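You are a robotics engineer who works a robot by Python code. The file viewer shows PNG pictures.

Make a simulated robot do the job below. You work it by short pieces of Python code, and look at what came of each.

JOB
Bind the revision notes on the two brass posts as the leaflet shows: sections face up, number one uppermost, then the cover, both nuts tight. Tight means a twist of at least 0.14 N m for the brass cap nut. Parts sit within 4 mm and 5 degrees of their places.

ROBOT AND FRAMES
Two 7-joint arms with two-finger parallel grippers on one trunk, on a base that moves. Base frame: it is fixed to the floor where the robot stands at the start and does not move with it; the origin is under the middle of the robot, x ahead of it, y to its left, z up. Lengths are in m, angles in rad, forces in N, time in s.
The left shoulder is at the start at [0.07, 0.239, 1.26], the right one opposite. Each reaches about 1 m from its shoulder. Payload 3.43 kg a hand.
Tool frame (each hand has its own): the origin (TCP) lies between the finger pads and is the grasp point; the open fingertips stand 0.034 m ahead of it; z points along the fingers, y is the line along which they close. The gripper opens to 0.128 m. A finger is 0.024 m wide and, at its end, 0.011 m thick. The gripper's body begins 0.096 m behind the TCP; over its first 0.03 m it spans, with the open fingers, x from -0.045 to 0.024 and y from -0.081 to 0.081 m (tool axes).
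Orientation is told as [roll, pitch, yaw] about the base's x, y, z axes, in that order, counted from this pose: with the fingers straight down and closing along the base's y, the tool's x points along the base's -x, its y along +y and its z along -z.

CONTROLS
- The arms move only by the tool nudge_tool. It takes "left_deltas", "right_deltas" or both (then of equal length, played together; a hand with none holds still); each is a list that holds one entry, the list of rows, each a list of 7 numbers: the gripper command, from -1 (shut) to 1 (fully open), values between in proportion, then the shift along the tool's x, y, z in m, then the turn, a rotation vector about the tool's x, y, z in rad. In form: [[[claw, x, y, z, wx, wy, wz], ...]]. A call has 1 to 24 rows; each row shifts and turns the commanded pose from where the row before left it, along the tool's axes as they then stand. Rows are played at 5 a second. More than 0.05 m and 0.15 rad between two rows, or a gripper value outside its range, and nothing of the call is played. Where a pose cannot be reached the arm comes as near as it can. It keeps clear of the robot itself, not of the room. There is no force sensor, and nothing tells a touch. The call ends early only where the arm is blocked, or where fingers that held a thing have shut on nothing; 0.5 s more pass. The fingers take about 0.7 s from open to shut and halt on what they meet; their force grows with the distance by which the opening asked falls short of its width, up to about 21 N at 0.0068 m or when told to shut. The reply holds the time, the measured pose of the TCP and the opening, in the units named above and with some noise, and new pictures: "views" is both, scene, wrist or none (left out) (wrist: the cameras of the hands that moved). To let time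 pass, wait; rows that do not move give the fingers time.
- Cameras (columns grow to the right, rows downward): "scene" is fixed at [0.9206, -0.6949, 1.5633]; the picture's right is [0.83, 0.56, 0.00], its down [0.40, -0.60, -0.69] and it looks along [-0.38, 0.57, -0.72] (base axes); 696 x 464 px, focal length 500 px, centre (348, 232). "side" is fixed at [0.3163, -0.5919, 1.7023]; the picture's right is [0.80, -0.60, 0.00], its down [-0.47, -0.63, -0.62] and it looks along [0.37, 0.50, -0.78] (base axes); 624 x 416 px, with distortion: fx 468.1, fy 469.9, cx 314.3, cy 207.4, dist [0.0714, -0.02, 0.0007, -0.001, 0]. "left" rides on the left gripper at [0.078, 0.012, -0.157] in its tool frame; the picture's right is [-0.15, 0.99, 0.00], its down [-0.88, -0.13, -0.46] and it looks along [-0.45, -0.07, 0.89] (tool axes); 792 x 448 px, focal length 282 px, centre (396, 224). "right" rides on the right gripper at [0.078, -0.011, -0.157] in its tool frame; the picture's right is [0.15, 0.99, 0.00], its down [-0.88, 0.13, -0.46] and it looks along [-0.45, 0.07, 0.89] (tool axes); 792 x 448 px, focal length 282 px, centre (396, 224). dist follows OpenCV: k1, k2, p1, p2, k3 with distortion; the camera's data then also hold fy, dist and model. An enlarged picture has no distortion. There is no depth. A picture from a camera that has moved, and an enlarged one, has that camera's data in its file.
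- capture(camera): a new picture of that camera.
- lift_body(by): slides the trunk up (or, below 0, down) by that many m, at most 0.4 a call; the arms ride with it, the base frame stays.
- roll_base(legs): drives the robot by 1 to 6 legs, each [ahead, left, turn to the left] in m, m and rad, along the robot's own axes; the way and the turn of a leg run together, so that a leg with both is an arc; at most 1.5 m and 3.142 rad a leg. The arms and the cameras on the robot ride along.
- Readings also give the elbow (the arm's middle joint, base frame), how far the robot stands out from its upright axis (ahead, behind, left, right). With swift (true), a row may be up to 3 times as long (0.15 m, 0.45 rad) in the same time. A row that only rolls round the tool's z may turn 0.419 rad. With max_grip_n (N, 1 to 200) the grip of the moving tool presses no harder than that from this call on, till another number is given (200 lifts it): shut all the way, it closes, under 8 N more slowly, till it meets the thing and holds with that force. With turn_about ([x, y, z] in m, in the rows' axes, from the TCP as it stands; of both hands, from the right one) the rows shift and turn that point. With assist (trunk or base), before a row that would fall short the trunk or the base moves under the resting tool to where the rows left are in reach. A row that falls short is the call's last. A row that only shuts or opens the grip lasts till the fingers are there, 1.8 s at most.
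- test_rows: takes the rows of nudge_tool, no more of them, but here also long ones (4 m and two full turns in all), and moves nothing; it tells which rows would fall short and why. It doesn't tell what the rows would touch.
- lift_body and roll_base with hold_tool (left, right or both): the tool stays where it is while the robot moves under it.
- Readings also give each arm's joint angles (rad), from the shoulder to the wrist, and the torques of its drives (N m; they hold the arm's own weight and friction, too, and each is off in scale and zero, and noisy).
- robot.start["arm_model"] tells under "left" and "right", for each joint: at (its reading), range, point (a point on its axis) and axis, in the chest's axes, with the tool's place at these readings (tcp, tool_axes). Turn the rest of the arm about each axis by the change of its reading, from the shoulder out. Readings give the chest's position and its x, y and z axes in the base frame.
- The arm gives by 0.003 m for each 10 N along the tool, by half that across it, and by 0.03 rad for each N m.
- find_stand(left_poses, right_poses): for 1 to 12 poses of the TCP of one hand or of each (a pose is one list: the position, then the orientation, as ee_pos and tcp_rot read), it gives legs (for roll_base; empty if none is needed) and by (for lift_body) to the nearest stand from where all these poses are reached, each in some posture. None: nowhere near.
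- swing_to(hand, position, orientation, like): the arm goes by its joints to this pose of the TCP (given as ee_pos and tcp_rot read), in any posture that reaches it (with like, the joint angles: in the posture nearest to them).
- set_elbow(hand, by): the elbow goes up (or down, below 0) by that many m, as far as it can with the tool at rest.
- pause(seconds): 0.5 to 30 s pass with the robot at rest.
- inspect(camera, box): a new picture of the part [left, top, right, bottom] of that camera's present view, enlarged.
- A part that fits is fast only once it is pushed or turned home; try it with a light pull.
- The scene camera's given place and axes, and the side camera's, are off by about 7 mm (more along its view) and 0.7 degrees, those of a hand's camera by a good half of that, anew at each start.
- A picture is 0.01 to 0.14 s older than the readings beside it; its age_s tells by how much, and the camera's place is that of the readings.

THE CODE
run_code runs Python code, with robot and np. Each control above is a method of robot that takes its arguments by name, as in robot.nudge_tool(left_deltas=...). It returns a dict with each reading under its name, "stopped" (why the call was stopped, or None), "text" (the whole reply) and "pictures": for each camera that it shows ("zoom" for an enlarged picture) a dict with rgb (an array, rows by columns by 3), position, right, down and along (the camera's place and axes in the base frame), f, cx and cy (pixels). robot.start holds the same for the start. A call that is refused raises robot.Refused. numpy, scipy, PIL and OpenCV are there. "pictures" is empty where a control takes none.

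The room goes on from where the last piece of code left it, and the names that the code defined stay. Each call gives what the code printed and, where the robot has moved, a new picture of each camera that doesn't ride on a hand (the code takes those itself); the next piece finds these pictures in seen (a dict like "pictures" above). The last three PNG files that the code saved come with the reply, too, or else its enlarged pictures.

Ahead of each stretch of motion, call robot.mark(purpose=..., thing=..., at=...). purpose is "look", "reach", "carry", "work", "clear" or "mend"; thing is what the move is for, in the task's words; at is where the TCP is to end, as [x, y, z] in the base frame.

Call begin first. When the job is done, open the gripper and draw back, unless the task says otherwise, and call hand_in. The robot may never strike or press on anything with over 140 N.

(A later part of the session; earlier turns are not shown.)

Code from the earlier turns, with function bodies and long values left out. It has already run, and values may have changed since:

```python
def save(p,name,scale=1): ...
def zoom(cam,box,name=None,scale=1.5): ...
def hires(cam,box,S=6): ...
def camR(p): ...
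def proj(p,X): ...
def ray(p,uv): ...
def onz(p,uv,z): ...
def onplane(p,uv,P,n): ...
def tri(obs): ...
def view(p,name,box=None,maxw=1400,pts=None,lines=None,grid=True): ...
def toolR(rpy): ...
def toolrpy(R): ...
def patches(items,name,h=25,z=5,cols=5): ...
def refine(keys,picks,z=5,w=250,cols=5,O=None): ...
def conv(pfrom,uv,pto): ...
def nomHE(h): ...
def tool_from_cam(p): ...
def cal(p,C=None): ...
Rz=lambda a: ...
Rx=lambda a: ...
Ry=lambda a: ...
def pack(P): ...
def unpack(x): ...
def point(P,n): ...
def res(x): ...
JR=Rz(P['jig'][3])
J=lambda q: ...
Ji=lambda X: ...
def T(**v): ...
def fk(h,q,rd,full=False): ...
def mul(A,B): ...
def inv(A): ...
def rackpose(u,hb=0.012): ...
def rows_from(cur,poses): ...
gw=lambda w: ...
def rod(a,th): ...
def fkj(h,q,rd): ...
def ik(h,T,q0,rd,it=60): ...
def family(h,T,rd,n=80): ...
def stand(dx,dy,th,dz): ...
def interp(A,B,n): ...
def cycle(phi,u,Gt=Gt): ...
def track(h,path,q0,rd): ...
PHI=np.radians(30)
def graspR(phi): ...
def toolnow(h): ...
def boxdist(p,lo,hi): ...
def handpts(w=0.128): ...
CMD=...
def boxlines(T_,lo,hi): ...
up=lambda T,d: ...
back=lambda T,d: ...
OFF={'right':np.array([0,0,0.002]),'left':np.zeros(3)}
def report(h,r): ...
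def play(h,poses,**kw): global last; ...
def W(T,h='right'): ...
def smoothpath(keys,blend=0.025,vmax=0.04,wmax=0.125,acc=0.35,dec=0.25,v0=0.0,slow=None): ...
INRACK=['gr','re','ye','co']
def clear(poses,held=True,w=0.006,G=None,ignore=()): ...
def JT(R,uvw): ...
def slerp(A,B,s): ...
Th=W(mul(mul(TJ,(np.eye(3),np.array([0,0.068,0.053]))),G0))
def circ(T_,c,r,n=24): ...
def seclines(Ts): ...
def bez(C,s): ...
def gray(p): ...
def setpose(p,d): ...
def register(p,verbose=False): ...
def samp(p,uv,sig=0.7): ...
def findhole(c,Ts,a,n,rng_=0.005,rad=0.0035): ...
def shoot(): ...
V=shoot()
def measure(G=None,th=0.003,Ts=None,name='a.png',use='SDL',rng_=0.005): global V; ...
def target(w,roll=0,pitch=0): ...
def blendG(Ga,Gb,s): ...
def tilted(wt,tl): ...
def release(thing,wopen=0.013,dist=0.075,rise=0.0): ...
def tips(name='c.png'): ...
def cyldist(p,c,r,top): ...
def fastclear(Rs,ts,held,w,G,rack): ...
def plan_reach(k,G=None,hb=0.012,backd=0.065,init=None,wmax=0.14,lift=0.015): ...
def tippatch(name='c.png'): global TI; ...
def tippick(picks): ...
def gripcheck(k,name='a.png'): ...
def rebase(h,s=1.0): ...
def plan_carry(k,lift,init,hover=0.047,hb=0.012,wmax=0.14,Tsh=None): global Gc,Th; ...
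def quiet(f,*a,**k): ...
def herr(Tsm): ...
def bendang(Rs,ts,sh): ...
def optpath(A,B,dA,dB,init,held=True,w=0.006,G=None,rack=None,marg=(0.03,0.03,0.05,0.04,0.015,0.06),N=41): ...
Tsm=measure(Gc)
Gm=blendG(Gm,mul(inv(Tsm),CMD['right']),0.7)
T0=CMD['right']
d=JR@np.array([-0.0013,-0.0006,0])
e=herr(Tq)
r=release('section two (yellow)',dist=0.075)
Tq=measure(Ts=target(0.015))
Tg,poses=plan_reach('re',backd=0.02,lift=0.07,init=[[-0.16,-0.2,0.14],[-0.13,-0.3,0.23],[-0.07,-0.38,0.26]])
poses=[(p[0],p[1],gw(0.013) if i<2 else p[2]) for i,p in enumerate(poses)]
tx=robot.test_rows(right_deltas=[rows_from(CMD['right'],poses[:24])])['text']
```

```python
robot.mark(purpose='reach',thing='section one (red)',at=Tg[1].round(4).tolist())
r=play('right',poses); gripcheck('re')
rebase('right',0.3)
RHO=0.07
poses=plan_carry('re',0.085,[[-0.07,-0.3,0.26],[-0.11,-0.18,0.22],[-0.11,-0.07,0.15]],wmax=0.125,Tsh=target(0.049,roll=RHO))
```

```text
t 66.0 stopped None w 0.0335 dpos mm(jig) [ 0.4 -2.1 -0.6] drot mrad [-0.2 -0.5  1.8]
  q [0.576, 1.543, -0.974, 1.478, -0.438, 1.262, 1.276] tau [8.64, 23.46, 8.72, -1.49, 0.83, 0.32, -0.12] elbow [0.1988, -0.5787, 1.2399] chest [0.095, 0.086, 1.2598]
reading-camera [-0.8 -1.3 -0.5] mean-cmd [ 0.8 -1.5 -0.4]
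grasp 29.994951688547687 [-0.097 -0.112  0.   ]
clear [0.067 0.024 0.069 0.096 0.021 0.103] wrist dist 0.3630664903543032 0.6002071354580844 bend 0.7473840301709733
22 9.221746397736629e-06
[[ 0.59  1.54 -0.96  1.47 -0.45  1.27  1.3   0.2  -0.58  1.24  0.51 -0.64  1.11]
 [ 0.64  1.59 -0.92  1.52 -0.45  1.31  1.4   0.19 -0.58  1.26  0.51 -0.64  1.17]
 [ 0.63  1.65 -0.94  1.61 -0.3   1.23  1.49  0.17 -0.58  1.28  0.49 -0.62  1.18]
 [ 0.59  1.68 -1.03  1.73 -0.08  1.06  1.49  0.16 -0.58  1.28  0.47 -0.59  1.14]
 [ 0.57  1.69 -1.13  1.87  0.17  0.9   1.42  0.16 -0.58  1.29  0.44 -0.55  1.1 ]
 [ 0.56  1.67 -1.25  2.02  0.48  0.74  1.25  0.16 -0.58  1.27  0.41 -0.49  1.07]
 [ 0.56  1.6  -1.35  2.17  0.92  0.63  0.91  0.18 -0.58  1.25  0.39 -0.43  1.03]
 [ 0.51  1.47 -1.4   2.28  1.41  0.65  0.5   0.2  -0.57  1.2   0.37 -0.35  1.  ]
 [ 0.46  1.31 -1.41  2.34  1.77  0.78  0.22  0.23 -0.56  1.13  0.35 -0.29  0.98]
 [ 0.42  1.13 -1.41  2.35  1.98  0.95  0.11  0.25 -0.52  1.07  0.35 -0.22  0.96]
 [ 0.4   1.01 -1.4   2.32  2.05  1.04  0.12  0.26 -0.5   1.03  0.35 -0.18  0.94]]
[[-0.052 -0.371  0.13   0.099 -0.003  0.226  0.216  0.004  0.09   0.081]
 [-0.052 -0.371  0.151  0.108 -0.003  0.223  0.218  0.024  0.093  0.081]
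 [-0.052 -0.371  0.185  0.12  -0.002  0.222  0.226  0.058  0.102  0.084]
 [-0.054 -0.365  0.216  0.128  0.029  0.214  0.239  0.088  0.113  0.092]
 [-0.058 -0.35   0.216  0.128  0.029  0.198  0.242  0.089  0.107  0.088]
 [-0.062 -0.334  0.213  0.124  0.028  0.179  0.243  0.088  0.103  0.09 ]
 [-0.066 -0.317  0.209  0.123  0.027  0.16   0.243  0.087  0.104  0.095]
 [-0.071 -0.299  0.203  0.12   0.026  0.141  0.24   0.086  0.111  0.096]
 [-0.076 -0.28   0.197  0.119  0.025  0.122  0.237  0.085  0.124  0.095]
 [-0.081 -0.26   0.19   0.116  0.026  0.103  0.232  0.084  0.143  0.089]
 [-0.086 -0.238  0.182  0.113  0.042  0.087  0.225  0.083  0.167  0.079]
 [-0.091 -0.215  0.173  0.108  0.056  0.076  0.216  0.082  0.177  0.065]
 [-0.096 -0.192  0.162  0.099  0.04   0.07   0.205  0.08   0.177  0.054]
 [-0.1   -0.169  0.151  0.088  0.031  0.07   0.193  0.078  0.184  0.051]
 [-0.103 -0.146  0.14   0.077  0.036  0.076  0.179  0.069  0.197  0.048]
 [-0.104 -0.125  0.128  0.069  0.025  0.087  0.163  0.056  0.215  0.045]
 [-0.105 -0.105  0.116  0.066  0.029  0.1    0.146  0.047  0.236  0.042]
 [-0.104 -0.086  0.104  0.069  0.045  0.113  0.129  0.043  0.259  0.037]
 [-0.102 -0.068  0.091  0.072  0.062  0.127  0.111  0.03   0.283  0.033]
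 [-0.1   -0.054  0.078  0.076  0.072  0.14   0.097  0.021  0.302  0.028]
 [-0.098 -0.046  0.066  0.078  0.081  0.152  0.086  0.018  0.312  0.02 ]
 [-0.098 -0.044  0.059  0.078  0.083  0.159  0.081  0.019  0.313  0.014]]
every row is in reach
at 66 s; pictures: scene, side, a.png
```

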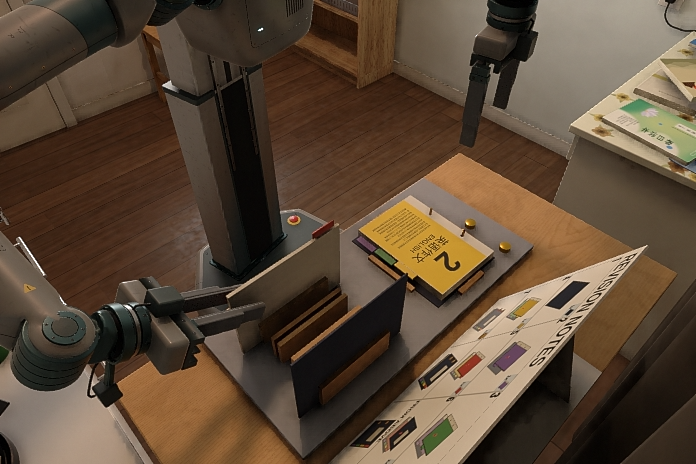

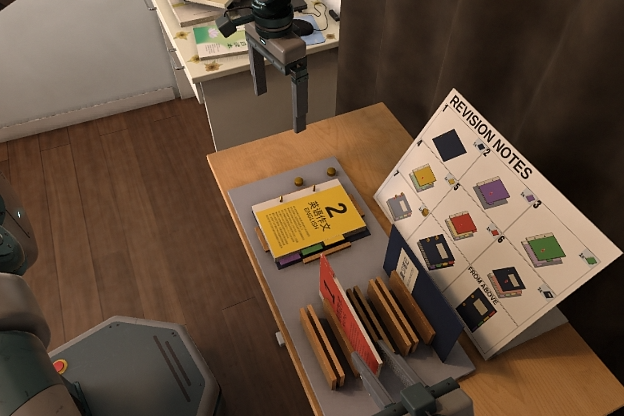

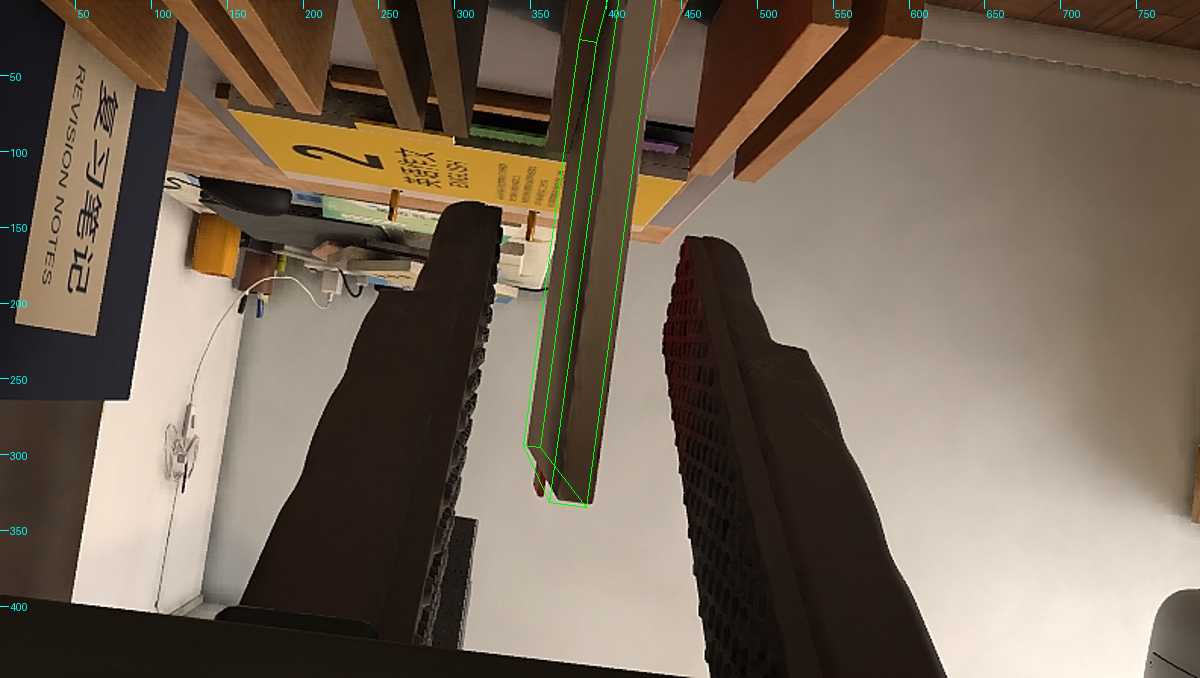

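```python
r=play('right',[(*CMD['right'],-1)])
assert r['right_width']>0.003
robot.mark(purpose='carry',thing='section one (red)',at=up(Th,-0.0145)[1].round(4).tolist())
r=play('right',poses); INRACK.remove('re')
assert r['stopped'] is None
Tsm=measure(Gc); e=herr(Tsm)
if e<5:
    Gm=blendG(mul(inv(target(0.049,roll=RHO)),CMD['right']),mul(inv(Tsm),CMD['right']),0.75)
    r=play('right',[(*mul(target(w,roll=RHO),Gm),-1) for w in (0.045,0.0425,0.0418)])
    Tsm=measure(Gc,name='b.png'); e=herr(Tsm)
```

```text
t 66.8 stopped None w 0.0057 dpos mm(jig) [-0.1 -1.2 -0.9] drot mrad [-1.3  2.7  0.7]
  q [0.576, 1.541, -0.974, 1.477, -0.44, 1.265, 1.279] tau [10.03, 22.94, 8.74, -2.04, 0.87, 0.14, -0.05] elbow [0.1978, -0.5803, 1.2381] chest [0.0948, 0.086, 1.2598]
t 71.7 stopped None w 0.0057 dpos mm(jig) [-0.5  0.1  0.7] drot mrad [0.7 0.1 6.7]
  q [0.4, 1.002, -1.428, 2.314, 2.03, 1.059, 0.136] tau [9.17, 12.89, 5.61, 6.55, -1.14, 0.56, -0.08] elbow [0.2694, -0.495, 1.0221] chest [0.0951, 0.0875, 1.2593]
register n 6 d [0.888 1.758 0.573 0.369 0.378 2.135] rms 0.13
hole [-41.227  67.996  53.311] [0.15 0.08 0.08]
hole [38.829 68.402 53.406] [0.11 0.02 0.11]
err mm [[-0.65, 0.29], [-0.72, 0.51]]
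t 72.5 stopped None w 0.0057 dpos mm(jig) [0.7 0.5 0.8] drot mrad [ 0.7 -0.8  9.7]
  q [0.394, 0.997, -1.428, 2.292, 2.014, 1.052, 0.157] tau [9.56, 13.29, 5.27, 6.13, -1.33, 0.28, 0.04] elbow [0.2642, -0.4916, 1.0218] chest [0.0952, 0.0876, 1.2593]
register n 7 d [0.749 1.698 0.469 0.013 0.544 2.469] rms 0.14
hole [-39.627  67.558  45.531] [0.15 0.04 0.12]
hole [40.458 68.006 45.594] [0.1  0.07 0.09]
err mm [[0.97, -0.15], [0.89, 0.12]]
at 73 s; pictures: scene, side, a.png, b.png
```

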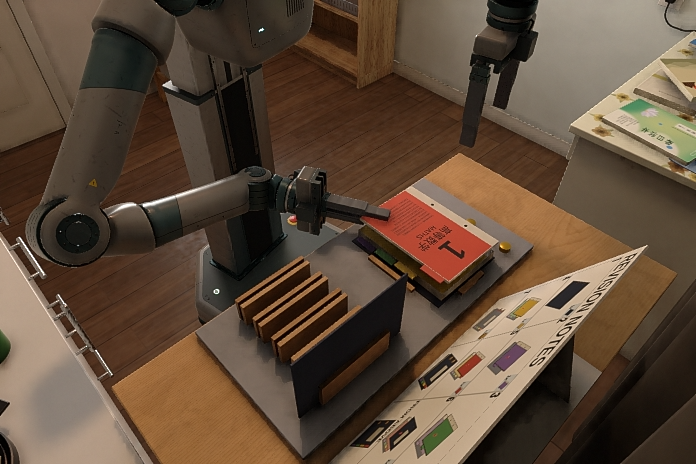

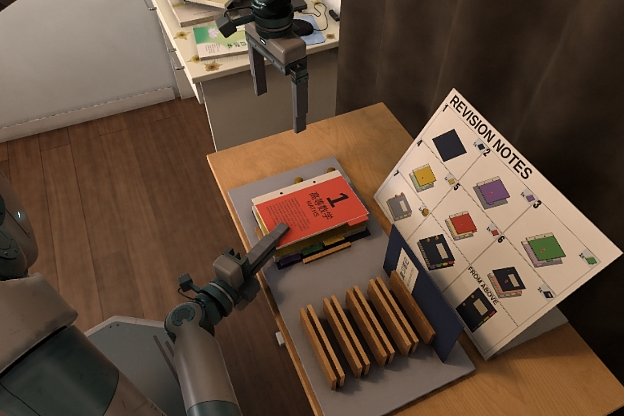

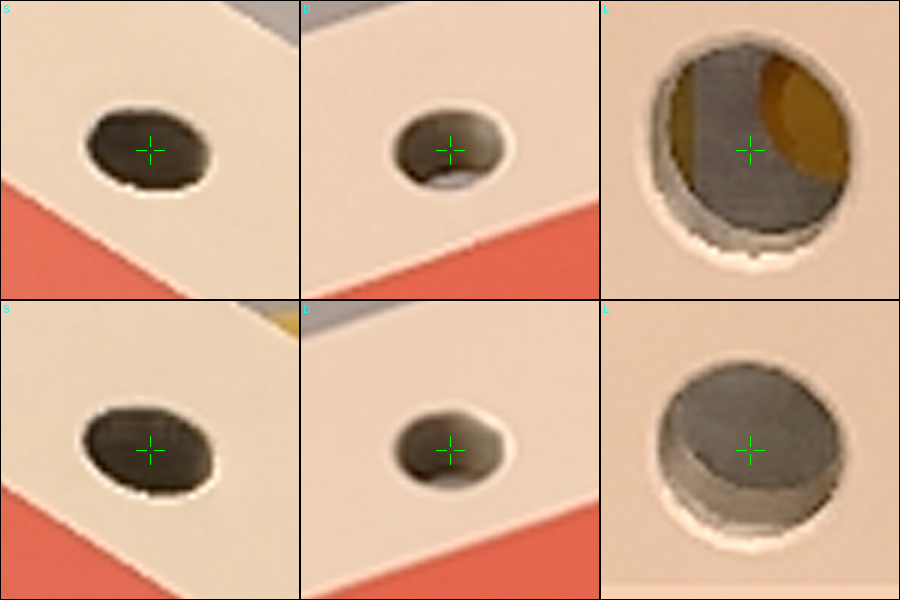

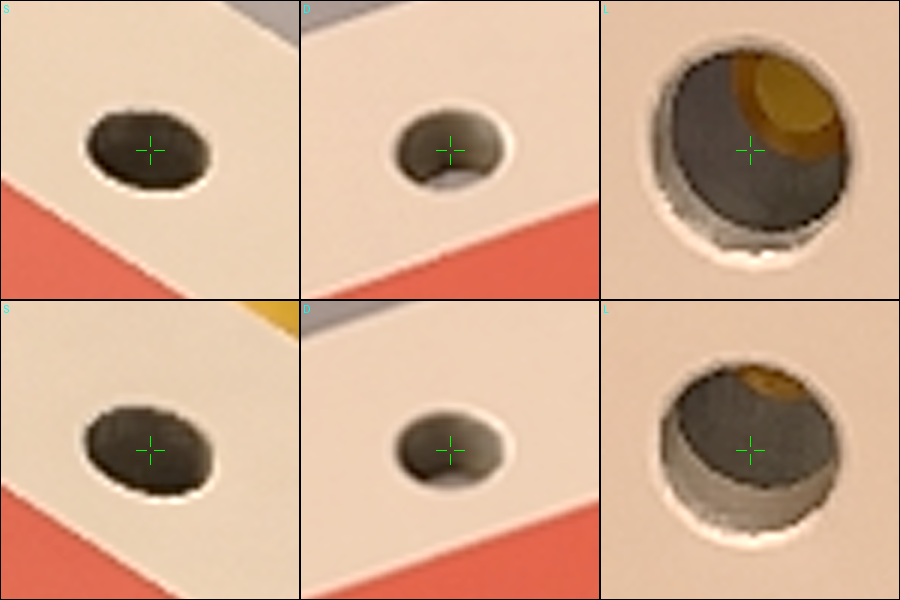

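```python
Gm=mul(inv(Tsm),CMD['right'])
r=play('right',[(*mul(target(w,roll=RHO),Gm),-1) for w in (0.041,0.0385,0.036,0.034,0.033)])
Tsm=measure(Gc); e=herr(Tsm)
if Ji(Tsm[1])[2]<0.0345:
    Gm=blendG(Gm,mul(inv(Tsm),CMD['right']),0.8)
    tg=lambda s:target(0.033-0.004*s,roll=RHO+0.015*s,pitch=0.04*s)
    r=play('right',[(*mul(tg(s),Gm),-1) for s in (0.25,0.65,1)])
    Tq=measure(Ts=tg(1),name='b.png'); e=herr(Tq)
```

```text
t 73.9 stopped None w 0.0057 dpos mm(jig) [-1.1 -0.5  0.7] drot mrad [-1.4 -3.9 10.4]
  q [0.379, 0.984, -1.429, 2.265, 1.988, 1.054, 0.175] tau [8.98, 13.44, 5.69, 5.44, -0.93, 0.87, -0.01] elbow [0.2623, -0.4907, 1.0157] chest [0.0952, 0.0879, 1.2593]
register n 7 d [0.928 1.783 0.544 0.307 0.213 2.045] rms 0.16
hole [-40.831  67.108  34.561] [0.15 0.1  0.08]
hole [39.23  67.143 34.49 ] [0.06 0.08 0.05]
err mm [[-0.26, -0.6], [-0.33, -0.75]]
t 75.1 stopped None w 0.0057 dpos mm(jig) [-0.6 -0.7 -0.3] drot mrad [  7.1 -13.6   5.9]
  q [0.389, 0.99, -1.426, 2.29, 2.042, 1.054, 0.143] tau [8.8, 13.59, 4.5, 4.72, -0.08, 0.56, -0.23] elbow [0.2643, -0.491, 1.0205] chest [0.0948, 0.0877, 1.2594]
register n 6 d [0.87  1.916 0.597 0.476 0.365 1.941] rms 0.09
hole [-40.623  67.257  35.853] [0.09 0.07 0.03]
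hole [39.415 67.193 34.204] [0.05 0.06 0.03]
err mm [[-0.11, -0.5], [-0.2, -0.74]]
at 75 s; pictures: scene, side, a.png, b.png
```

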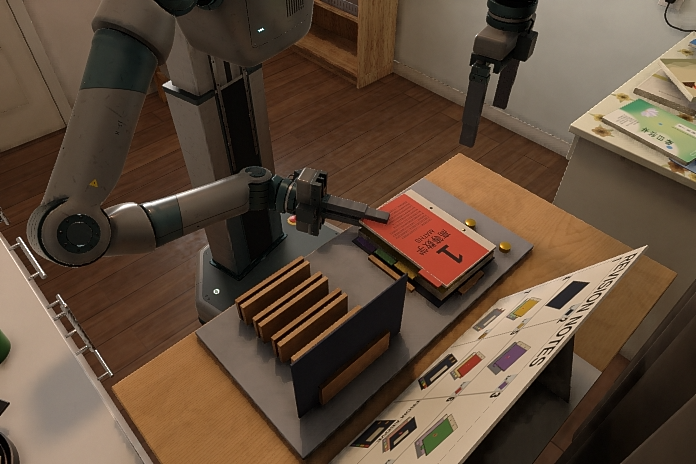

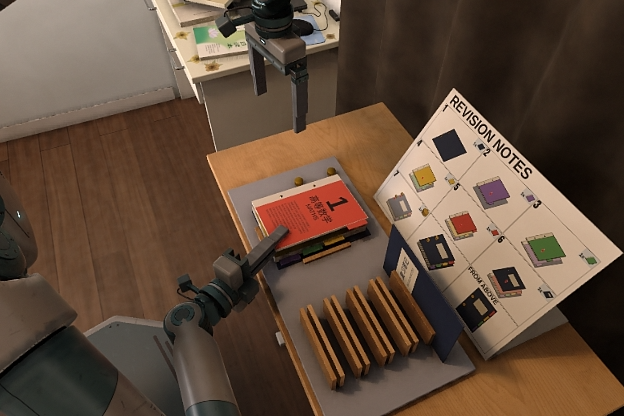

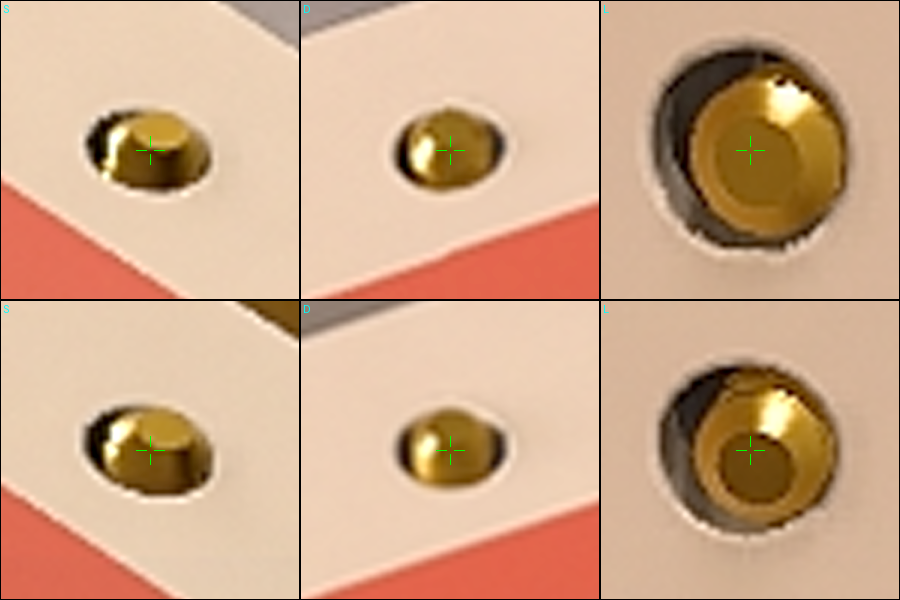

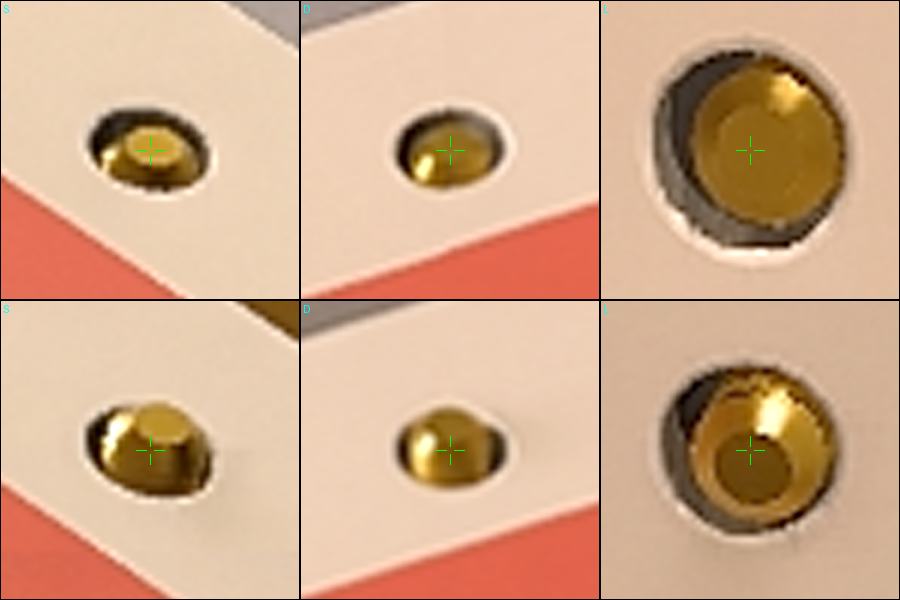

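```python
T0=CMD['right']; d=JR@np.array([0.0001,0.001,0])
r=play('right',[(T0[0],T0[1]+d*s,-1) for s in (0.6,1)])
Tq=measure(Ts=tg(1)); e=herr(Tq)
if Ji(Tq[1])[2]<0.0305:
    r=release('section one (red)',dist=0.075)
    Tq=measure(Ts=target(0.021))
    view(V['S'],'b.png',maxw=1050); tippatch('c.png')
```

```text
t 76.0 stopped None w 0.0057 dpos mm(jig) [-1.8 -3.   0.7] drot mrad [  7.3 -10.    1.8]
  q [0.387, 0.986, -1.426, 2.295, 2.053, 1.063, 0.131] tau [8.76, 13.29, 4.66, 6.16, -0.34, 0.06, -0.02] elbow [0.2662, -0.49, 1.0189] chest [0.0951, 0.0875, 1.2593]
register n 7 d [0.894 1.82  0.478 0.374 0.281 2.204] rms 0.13
hole [-40.476  67.755  36.182] [0.1  0.07 0.05]
hole [39.562 67.267 34.171] [0.08 0.06 0.06]
err mm [[0.03, 0.0], [-0.07, -0.67]]
at 76 s; pictures: scene, side, a.png
```

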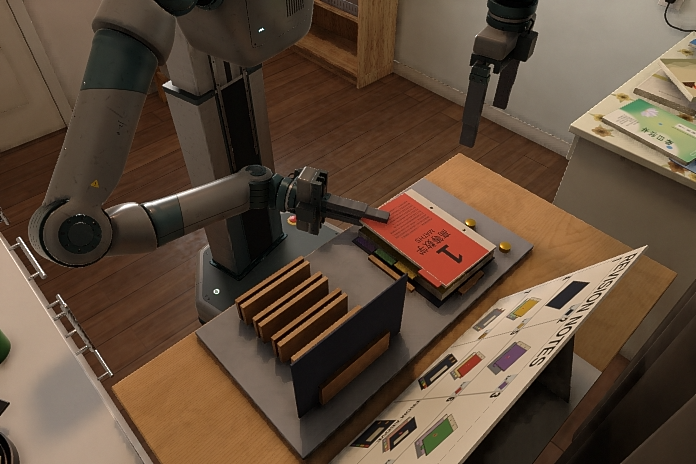

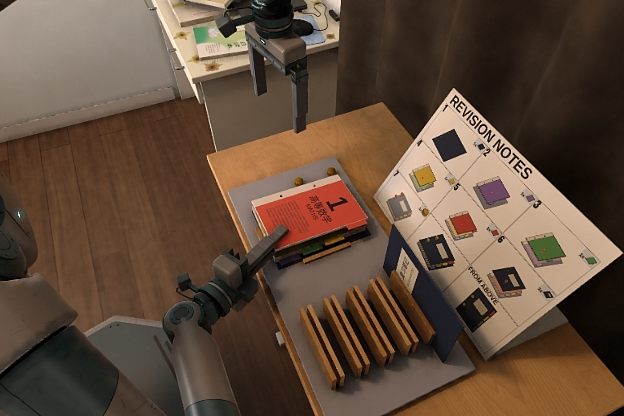

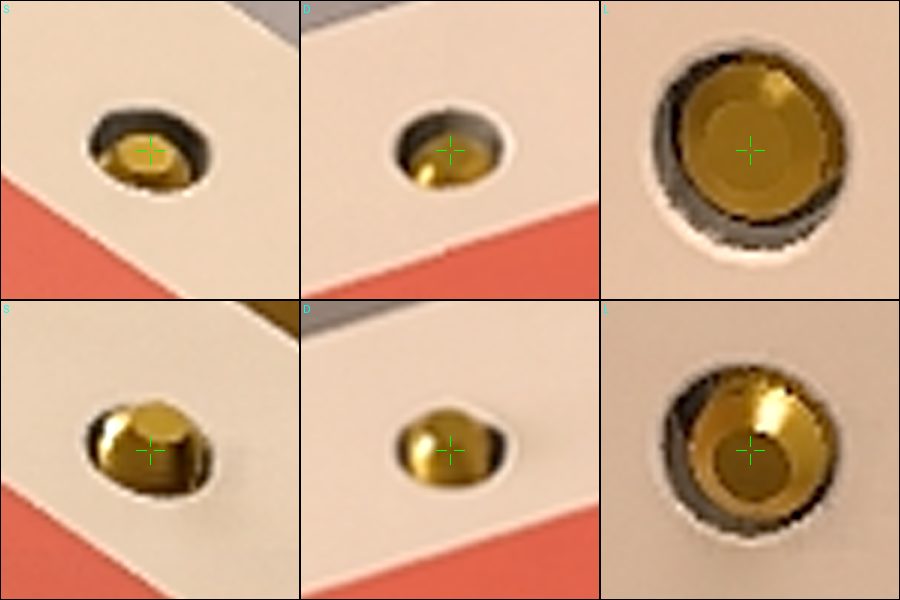

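```python
def about(T0,Pw,Rj,dj=(0,0,0)):
    Rw=JR@Rj@JR.T; return (Rw@T0[0],Pw+Rw@(T0[1]-Pw)+JR@np.array(dj,float))
T0=CMD['right']; Pn=J([-0.0405,0.0675,0.033])+OFF['right']
r=play('right',[(*about(T0,Pn,Rz(0.009*s)@Ry(-0.012*s),(0,0,0.001*s)),-1) for s in (0.6,1)])
Tq=measure(Ts=tg(0.4)); e=herr(Tq)
```

```text
t 76.8 stopped None w 0.0057 dpos mm(jig) [-1.5 -0.5 -0.8] drot mrad [ 0.1  2.5 -0.4]
  q [0.393, 0.991, -1.428, 2.292, 2.056, 1.049, 0.131] tau [9.81, 13.44, 5.52, 6.23, -1.34, 0.22, -0.03] elbow [0.2659, -0.4919, 1.0223] chest [0.0956, 0.0864, 1.2592]
register n 7 d [0.891 2.005 0.584 0.829 0.19  2.311] rms 0.12
hole [-40.215  68.354  33.553] [0.05 0.06 0.03]
hole [39.977 68.53  31.299] [0.17 0.2  0.16]
err mm [[0.36, 0.63], [0.25, 0.62]]
at 77 s; pictures: scene, side, a.png
```

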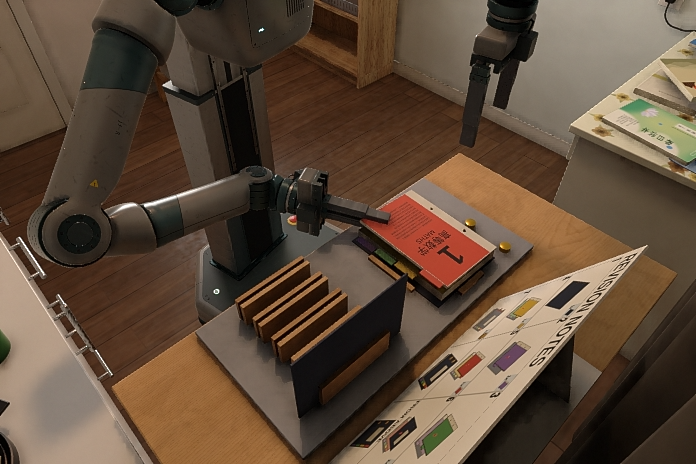

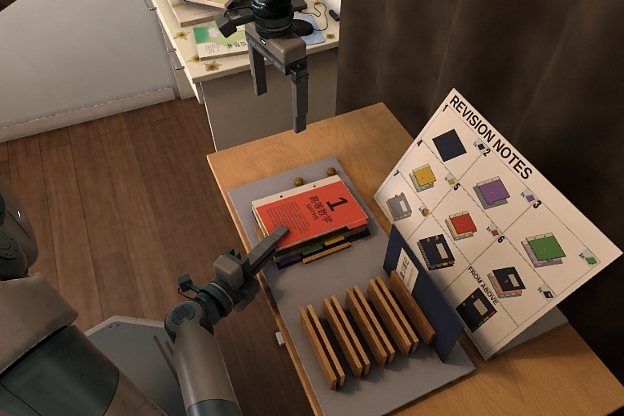

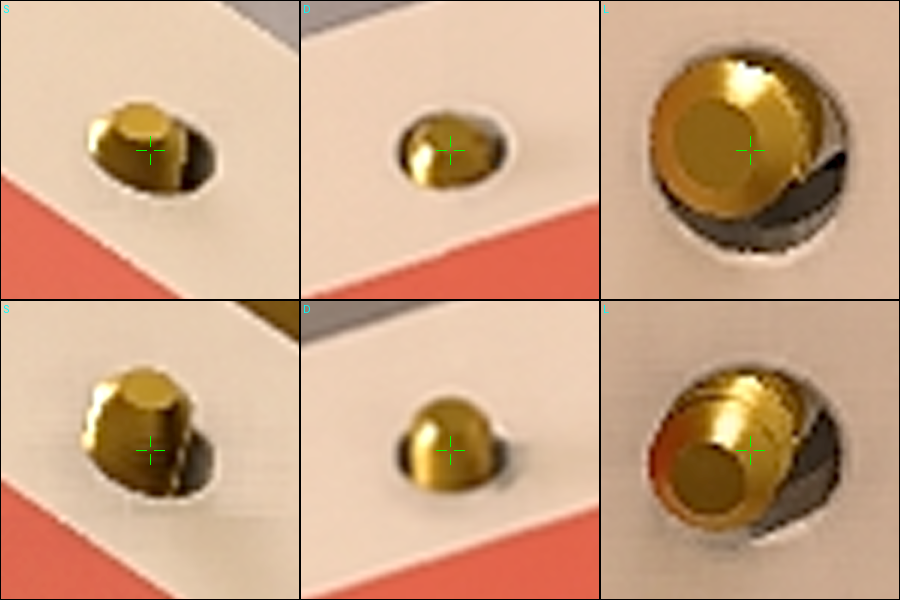

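```python
def opengrip(thing,wopen=0.013,dist=0.075):
    T0=CMD['right']; d=-T0[0][:,2].copy(); d[2]=0; d/=np.linalg.norm(d)
    robot.mark(purpose='clear',thing=thing,at=(T0[1]+dist*d).round(4).tolist())
    return play('right',[(*T0,gw(wopen))])
def slideout(wopen=0.013,dist=0.075,rise=0.0):
    T0=CMD['right']; d=-T0[0][:,2].copy(); d[2]=0; d/=np.linalg.norm(d); g=gw(wopen)
    return play('right',[(T0[0],T0[1]+s*dist*d+[0,0,rise*min(1,3*s)],g) for s in (0.04,0.14,0.28,0.44,0.6,0.8,1)])
r=opengrip('section one (red)')
Tq=measure(Ts=target(0.025,roll=0.07,pitch=0.03))
if Ji(Tq[1])[2]<0.0285:
    r=slideout(rise=0.001)
    Tq=measure(Ts=target(0.021))
    view(V['S'],'b.png',maxw=1050); tippatch('c.png')
```

```text
t 77.4 stopped None w 0.0127 dpos mm(jig) [-0.2 -2.2  0.2] drot mrad [-1.8  3.7 -0.5]
  q [0.396, 0.993, -1.426, 2.293, 2.063, 1.047, 0.131] tau [9.59, 13.29, 5.79, 5.85, -1.13, 0.22, 0.0] elbow [0.2645, -0.4896, 1.0198] chest [0.0954, 0.0864, 1.2592]
register n 7 d [0.897 1.692 0.467 0.323 0.329 2.363] rms 0.14
hole [-39.737  68.072  33.105] [0.2  0.16 0.11]
hole [40.279 68.308 28.752] [0.19 0.11 0.19]
t 79.4 stopped None w 0.0126 dpos mm(jig) [-0.9 -1.8  1.6] drot mrad [-0.8  2.   1.6]
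  q [0.269, 1.087, -1.487, 2.379, 1.88, 1.121, 0.185] tau [5.7, 15.41, 3.72, 6.36, -0.91, 0.43, 0.02] elbow [0.2232, -0.516, 1.0414] chest [0.0939, 0.0861, 1.2597]
register n 7 d [ 0.651  1.314  0.476 -0.637  0.744  2.537] rms 0.22
hole [-41.178  68.218  24.28 ] [0.12 0.09 0.12]
hole [38.929 67.018 24.295] [0.1  0.06 0.14]
at 79 s; pictures: scene, side, a.png, b.png, c.png
```

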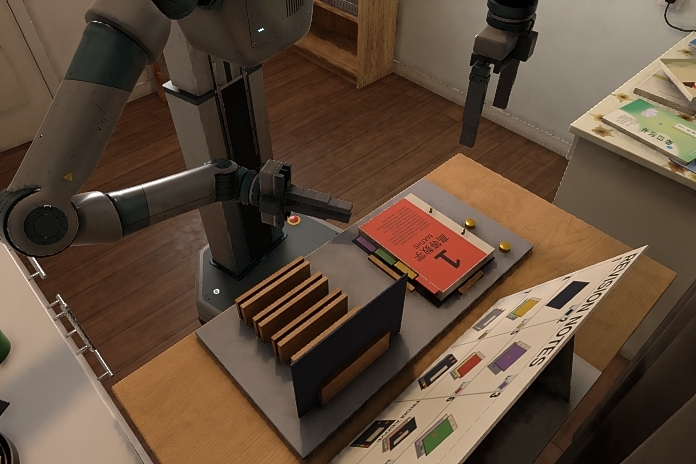

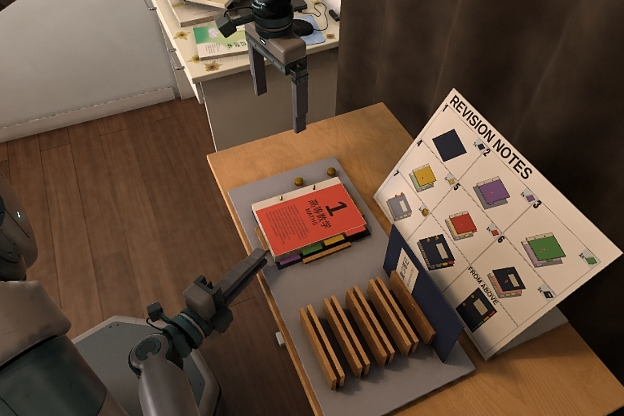

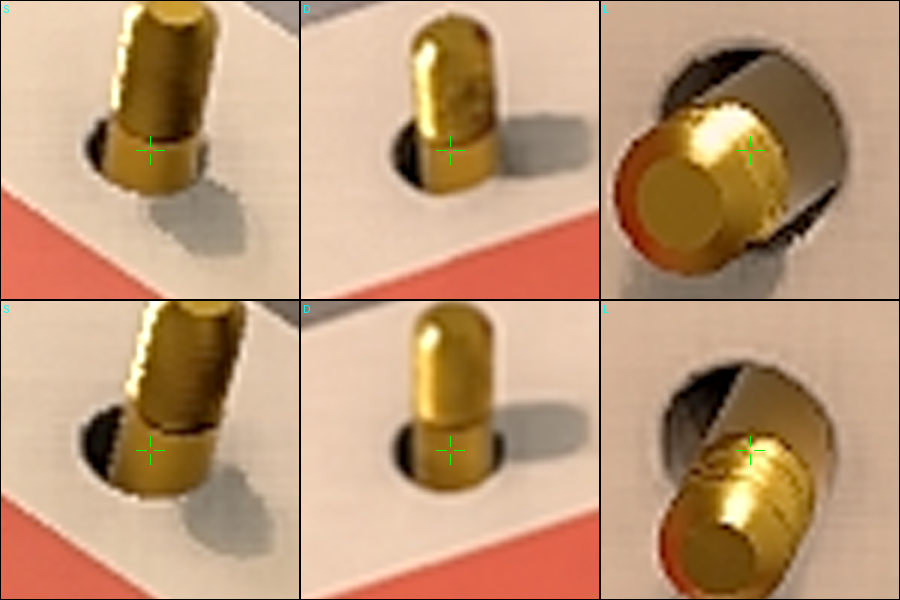

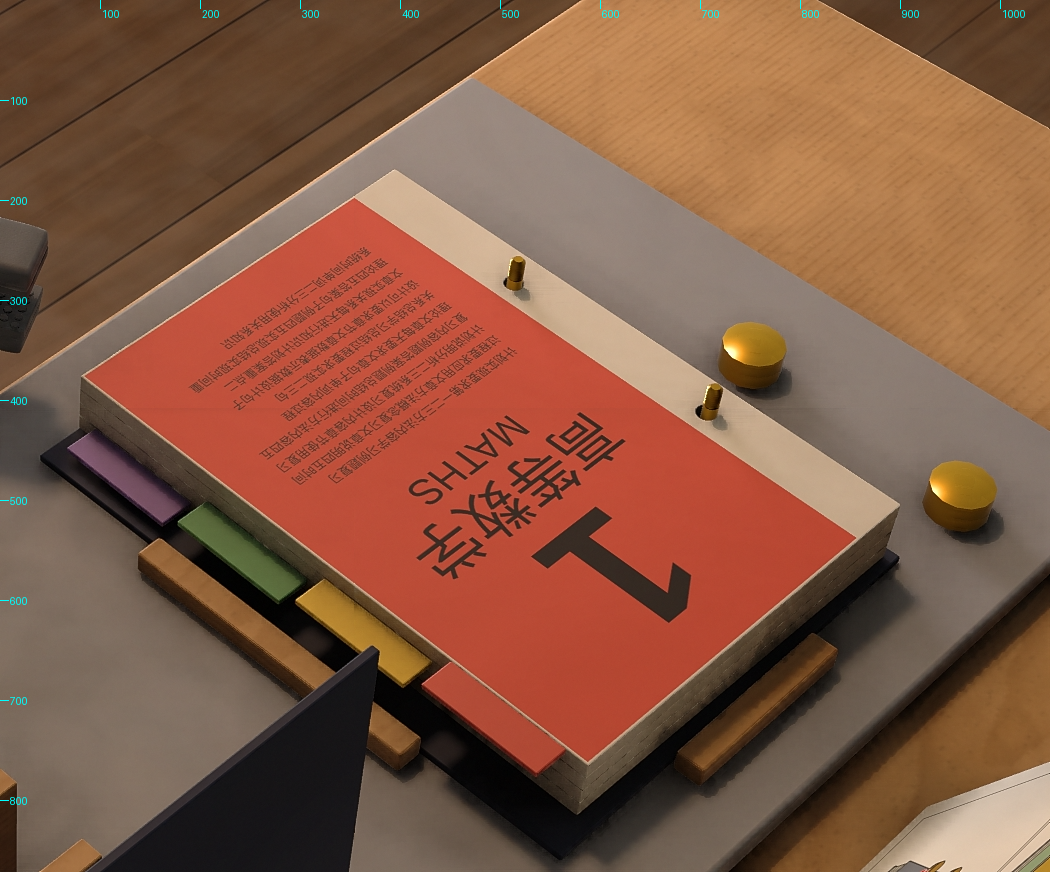

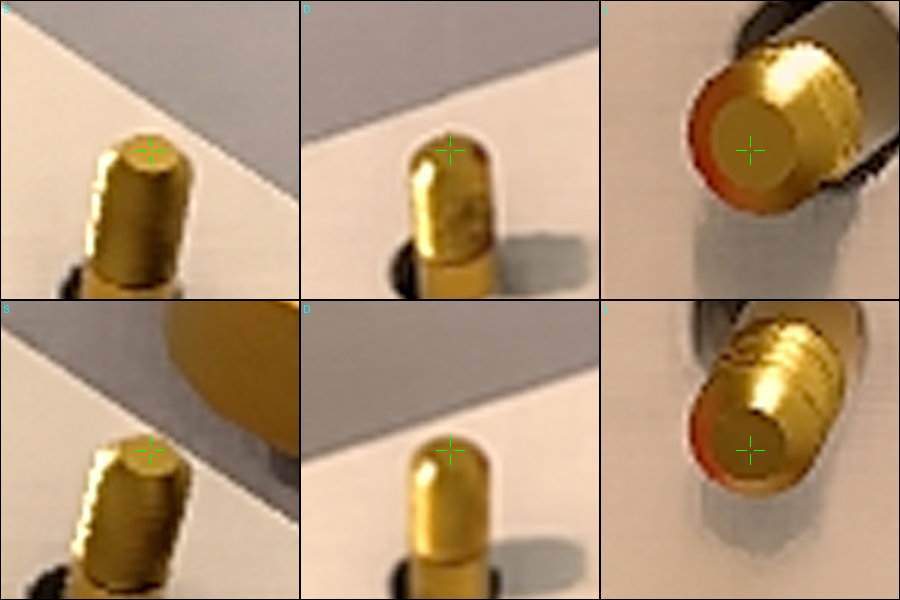

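```python
Gco=(graspR(PHI),np.array([-0.100,-0.120,0]))
rebase('right',0.3)
Tg,poses=plan_reach('co',G=Gco,hb=0.015,backd=0.02,lift=0.055,init=[[-0.14,-0.2,0.15],[-0.05,-0.32,0.24],[0.07,-0.39,0.26]])
poses=[(p[0],p[1],gw(0.013) if i<2 else p[2]) for i,p in enumerate(poses)]
tx=robot.test_rows(right_deltas=[rows_from(CMD['right'],poses[:24])])['text']; print(tx)
```

```text
reading-camera [-0.6  0.7  1.1] mean-cmd [-0.7 -2.1  1. ]
clear [0.034 0.034 0.217 0.14  0.026 0.127] wrist dist 0.35819735350971094 0.7263456115966418 bend 0.7478508363358151
21 5.4526549588887804e-06
[[ 0.28  1.11 -1.48  2.37  1.86  1.1   0.2   0.22 -0.52  1.05  0.28 -0.21  0.93]
 [ 0.34  1.28 -1.48  2.35  1.7   0.96  0.28  0.21 -0.55  1.12  0.3  -0.27  0.94]
 [ 0.43  1.47 -1.45  2.29  1.45  0.78  0.48  0.19 -0.57  1.19  0.33 -0.35  0.98]
 [ 0.53  1.62 -1.37  2.17  1.02  0.64  0.87  0.17 -0.58  1.25  0.37 -0.43  1.03]
 [ 0.59  1.66 -1.2   1.95  0.45  0.7   1.38  0.17 -0.58  1.27  0.44 -0.51  1.08]
 [ 0.65  1.56 -1.02  1.64  0.    0.95  1.67  0.19 -0.58  1.24  0.51 -0.59  1.12]
 [ 0.8   1.39 -0.92  1.31 -0.35  1.29  1.74  0.25 -0.57  1.2   0.57 -0.64  1.15]
 [ 0.99  1.24 -0.91  1.01 -0.63  1.59  1.64  0.31 -0.55  1.19  0.62 -0.68  1.18]
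 [ 1.08  1.15 -0.94  0.84 -0.79  1.72  1.5   0.34 -0.53  1.18  0.65 -0.69  1.18]
 [ 1.01  1.13 -0.94  0.84 -0.78  1.66  1.44  0.34 -0.53  1.17  0.65 -0.67  1.13]
 [ 0.98  1.12 -0.94  0.84 -0.78  1.64  1.41  0.35 -0.52  1.16  0.65 -0.67  1.12]]
[[-0.161 -0.087  0.052  0.231  0.11   0.22   0.295  0.02   0.268]
 [-0.156 -0.101  0.065  0.22   0.093  0.218  0.29   0.033  0.248]
 [-0.148 -0.12   0.081  0.205  0.067  0.217  0.283  0.05   0.221]
 [-0.139 -0.141  0.098  0.19   0.044  0.218  0.278  0.05   0.197]
 [-0.128 -0.162  0.116  0.175  0.037  0.221  0.273  0.055  0.179]
 [-0.114 -0.185  0.134  0.16   0.034  0.228  0.269  0.067  0.169]
 [-0.096 -0.21   0.154  0.142  0.034  0.236  0.263  0.091  0.17 ]
 [-0.073 -0.235  0.173  0.119  0.04   0.248  0.254  0.094  0.179]
 [-0.047 -0.26   0.191  0.097  0.067  0.264  0.241  0.103  0.154]
 [-0.02  -0.284  0.205  0.08   0.074  0.282  0.226  0.119  0.135]
 [ 0.006 -0.305  0.215  0.063  0.11   0.302  0.21   0.133  0.127]
 [ 0.029 -0.325  0.221  0.052  0.131  0.323  0.193  0.146  0.131]
 [ 0.049 -0.344  0.224  0.048  0.137  0.343  0.178  0.159  0.142]
 [ 0.066 -0.361  0.224  0.047  0.139  0.364  0.163  0.171  0.158]
 [ 0.079 -0.376  0.22   0.047  0.136  0.383  0.15   0.181  0.174]
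 [ 0.088 -0.386  0.213  0.044  0.131  0.399  0.139  0.187  0.186]
 [ 0.092 -0.391  0.198  0.036  0.115  0.41   0.127  0.173  0.191]
 [ 0.092 -0.385  0.175  0.029  0.092  0.411  0.116  0.151  0.189]
 [ 0.092 -0.379  0.153  0.029  0.07   0.408  0.105  0.129  0.188]
 [ 0.092 -0.375  0.139  0.029  0.055  0.407  0.098  0.115  0.181]
 [ 0.092 -0.374  0.134  0.029  0.05   0.407  0.095  0.11   0.176]]
every row is in reach
at 79 s; pictures: scene, side
```

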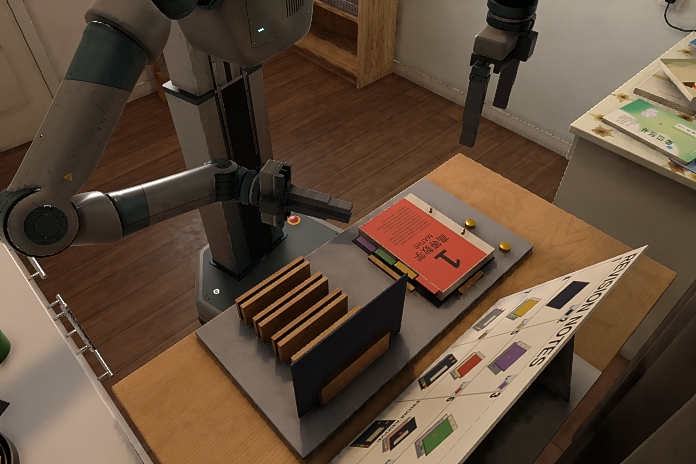

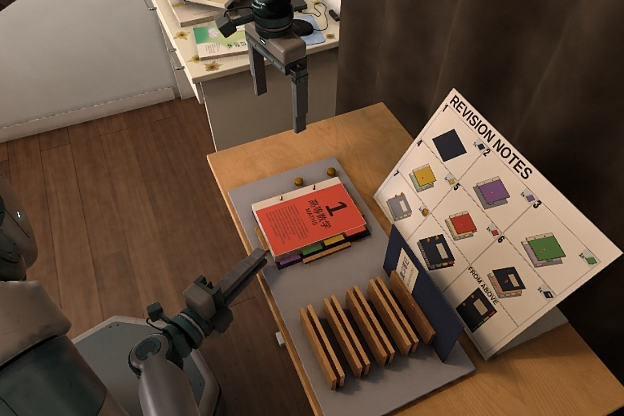

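```python
robot.mark(purpose='reach',thing='the cover',at=Tg[1].round(4).tolist())
r=play('right',poses)
p=dict(zoom('right',[300,130,500,310]),cam='right'); c=cal(p); Ts=mul(tool_from_cam(p),inv(Gco))
view(p,'a.png',maxw=1200,lines=[proj(c,L) for L in boxlines(Ts,[-0.108,-0.136,-0.0015],[0.108,0.015,0.0015])])
rebase('right',0.3)
RHO=0.16
poses=plan_carry('co',0.085,[[0.05,-0.3,0.25],[-0.04,-0.18,0.21],[-0.09,-0.07,0.15]],hb=0.015,wmax=0.125,Tsh=target(0.048,roll=RHO))
```

```text
t 84.5 stopped None w 0.0338 dpos mm(jig) [-0.7  0.3  1.5] drot mrad [-2.2 -3.5  1.6]
  q [0.96, 1.148, -0.937, 0.895, -0.761, 1.613, 1.426] tau [17.81, 16.19, 7.45, 0.48, 1.06, 0.17, -0.08] elbow [0.335, -0.5293, 1.1604] chest [0.0958, 0.0852, 1.259]
reading-camera [-0.   1.4  0.3] mean-cmd [-0.7 -0.5  1.3]
grasp 30.028965352839712 [-0.1  -0.12  0.  ]
clear [1.    0.023 0.067 0.1   0.031 0.142] wrist dist 0.3563463887071706 0.7124955305066147 bend 0.7452665492211163
22 3.992048492959364e-06
[[ 0.98  1.13 -0.94  0.87 -0.77  1.63  1.43  0.34 -0.53  1.16  0.65 -0.67  1.12]
 [ 1.06  1.17 -0.93  0.93 -0.78  1.66  1.53  0.34 -0.54  1.18  0.65 -0.67  1.18]
 [ 0.96  1.26 -0.89  1.11 -0.6   1.53  1.67  0.3  -0.55  1.19  0.62 -0.66  1.18]
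 [ 0.73  1.39 -0.88  1.37 -0.33  1.25  1.72  0.25 -0.57  1.2   0.57 -0.62  1.14]
 [ 0.54  1.52 -0.91  1.64 -0.01  0.96  1.63  0.2  -0.58  1.23  0.52 -0.57  1.11]
 [ 0.43  1.62 -1.    1.92  0.42  0.72  1.35  0.18 -0.58  1.26  0.46 -0.51  1.08]
 [ 0.4   1.6  -1.15  2.14  0.95  0.64  0.87  0.18 -0.58  1.25  0.4  -0.44  1.04]
 [ 0.33  1.46 -1.23  2.27  1.38  0.7   0.45  0.2  -0.57  1.19  0.36 -0.36  0.99]
 [ 0.28  1.28 -1.24  2.32  1.69  0.8   0.19  0.21 -0.55  1.12  0.35 -0.28  0.96]
 [ 0.27  1.11 -1.24  2.37  1.98  0.9   0.01  0.23 -0.52  1.05  0.34 -0.22  0.96]
 [ 0.28  1.02 -1.24  2.37  2.14  0.98 -0.06  0.24 -0.5   1.02  0.35 -0.19  0.96]]
[[ 0.092 -0.374  0.142  1.    -0.003  0.237  0.073  0.006  0.183  0.081]
 [ 0.092 -0.374  0.162  1.    -0.003  0.234  0.08   0.027  0.192  0.081]
 [ 0.092 -0.374  0.195  1.    -0.001  0.233  0.096  0.059  0.2    0.084]
 [ 0.087 -0.368  0.225  1.     0.03   0.227  0.119  0.089  0.202  0.093]
 [ 0.073 -0.353  0.222  1.     0.028  0.208  0.134  0.088  0.183  0.09 ]
 [ 0.057 -0.338  0.218  1.     0.026  0.188  0.145  0.086  0.165  0.094]
 [ 0.041 -0.322  0.214  1.     0.025  0.168  0.154  0.085  0.152  0.1  ]
 [ 0.024 -0.305  0.211  1.     0.025  0.149  0.162  0.085  0.144  0.102]
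 [ 0.006 -0.288  0.207  1.     0.027  0.13   0.169  0.087  0.142  0.101]
 [-0.014 -0.269  0.203  1.     0.028  0.113  0.174  0.088  0.149  0.096]
 [-0.034 -0.249  0.197  1.     0.04   0.097  0.18   0.089  0.165  0.088]
 [-0.055 -0.226  0.188  1.     0.054  0.083  0.184  0.088  0.186  0.074]
 [-0.074 -0.202  0.175  1.     0.053  0.071  0.186  0.084  0.181  0.054]
 [-0.09  -0.178  0.16   1.     0.031  0.067  0.184  0.079  0.181  0.045]
 [-0.1   -0.154  0.143  1.     0.029  0.07   0.178  0.069  0.189  0.042]
 [-0.106 -0.131  0.128  1.     0.023  0.08   0.167  0.051  0.206  0.038]
 [-0.108 -0.11   0.114  1.     0.03   0.094  0.151  0.041  0.229  0.034]
 [-0.108 -0.09   0.102  1.     0.045  0.11   0.133  0.04   0.255  0.03 ]
 [-0.106 -0.073  0.092  1.     0.065  0.126  0.114  0.034  0.281  0.026]
 [-0.103 -0.06   0.083  1.     0.072  0.14   0.098  0.03   0.301  0.022]
 [-0.101 -0.053  0.076  1.     0.077  0.151  0.088  0.028  0.312  0.017]
 [-0.101 -0.051  0.069  1.     0.078  0.158  0.082  0.025  0.314  0.012]]
every row is in reach
at 85 s; pictures: scene, side, a.png
```

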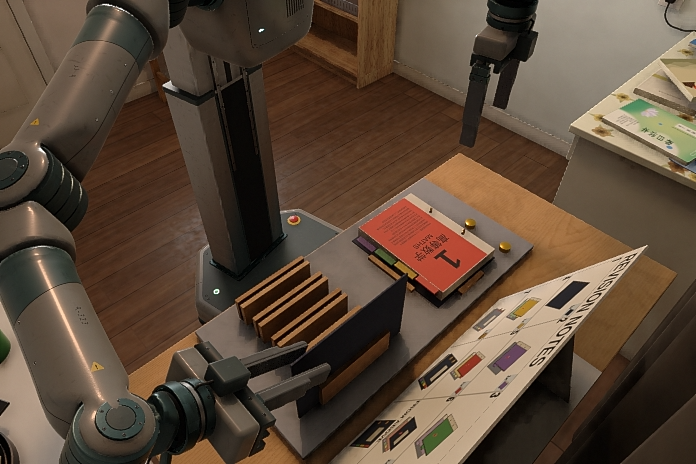

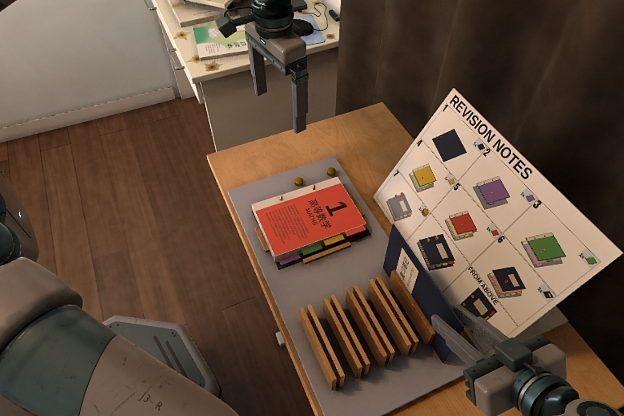

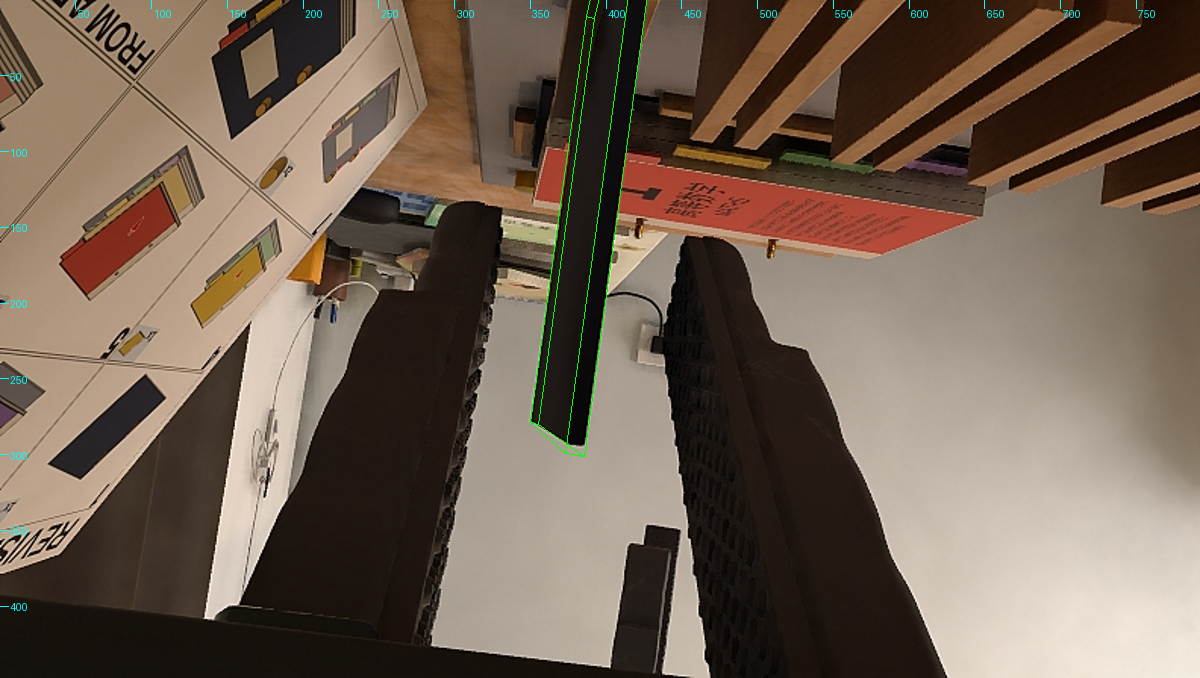

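```python
r=play('right',[(*CMD['right'],-1)])
assert r['right_width']>0.001
robot.mark(purpose='carry',thing='the cover',at=up(Th,-0.02)[1].round(4).tolist())
r=play('right',poses); INRACK.remove('co')
assert r['stopped'] is None
Tsm=measure(Gc,th=0.0015); e=herr(Tsm)
view(V['S'],'b.png',maxw=1050)
```

```text
t 85.1 stopped None w 0.0027 dpos mm(jig) [-2.   1.2  2. ] drot mrad [-0.7 -1.3  1.8]
  q [0.958, 1.15, -0.937, 0.901, -0.759, 1.609, 1.429] tau [17.02, 17.25, 7.52, 1.01, 1.22, 0.21, -0.05] elbow [0.3341, -0.5302, 1.159] chest [0.0959, 0.0852, 1.259]
t 90.2 stopped None w 0.0027 dpos mm(jig) [-0.5  0.9  0.6] drot mrad [-1.9 -2.   5.7]
  q [0.279, 1.014, -1.255, 2.368, 2.131, 0.99, -0.052] tau [8.13, 14.23, 5.29, 6.33, -1.02, 0.16, 0.05] elbow [0.241, -0.4965, 1.0206] chest [0.0953, 0.0869, 1.2599]
register n 5 d [0.738 1.69  0.528 0.186 0.617 2.257] rms 0.07
hole [-40.911  70.845  48.909] [0.05 0.09 0.06]
hole [39.189 71.069 49.229] [0.01 0.03 0.04]
err mm [[-0.31, 3.11], [-0.38, 3.15]]
at 90 s; pictures: scene, side, a.png, b.png
```

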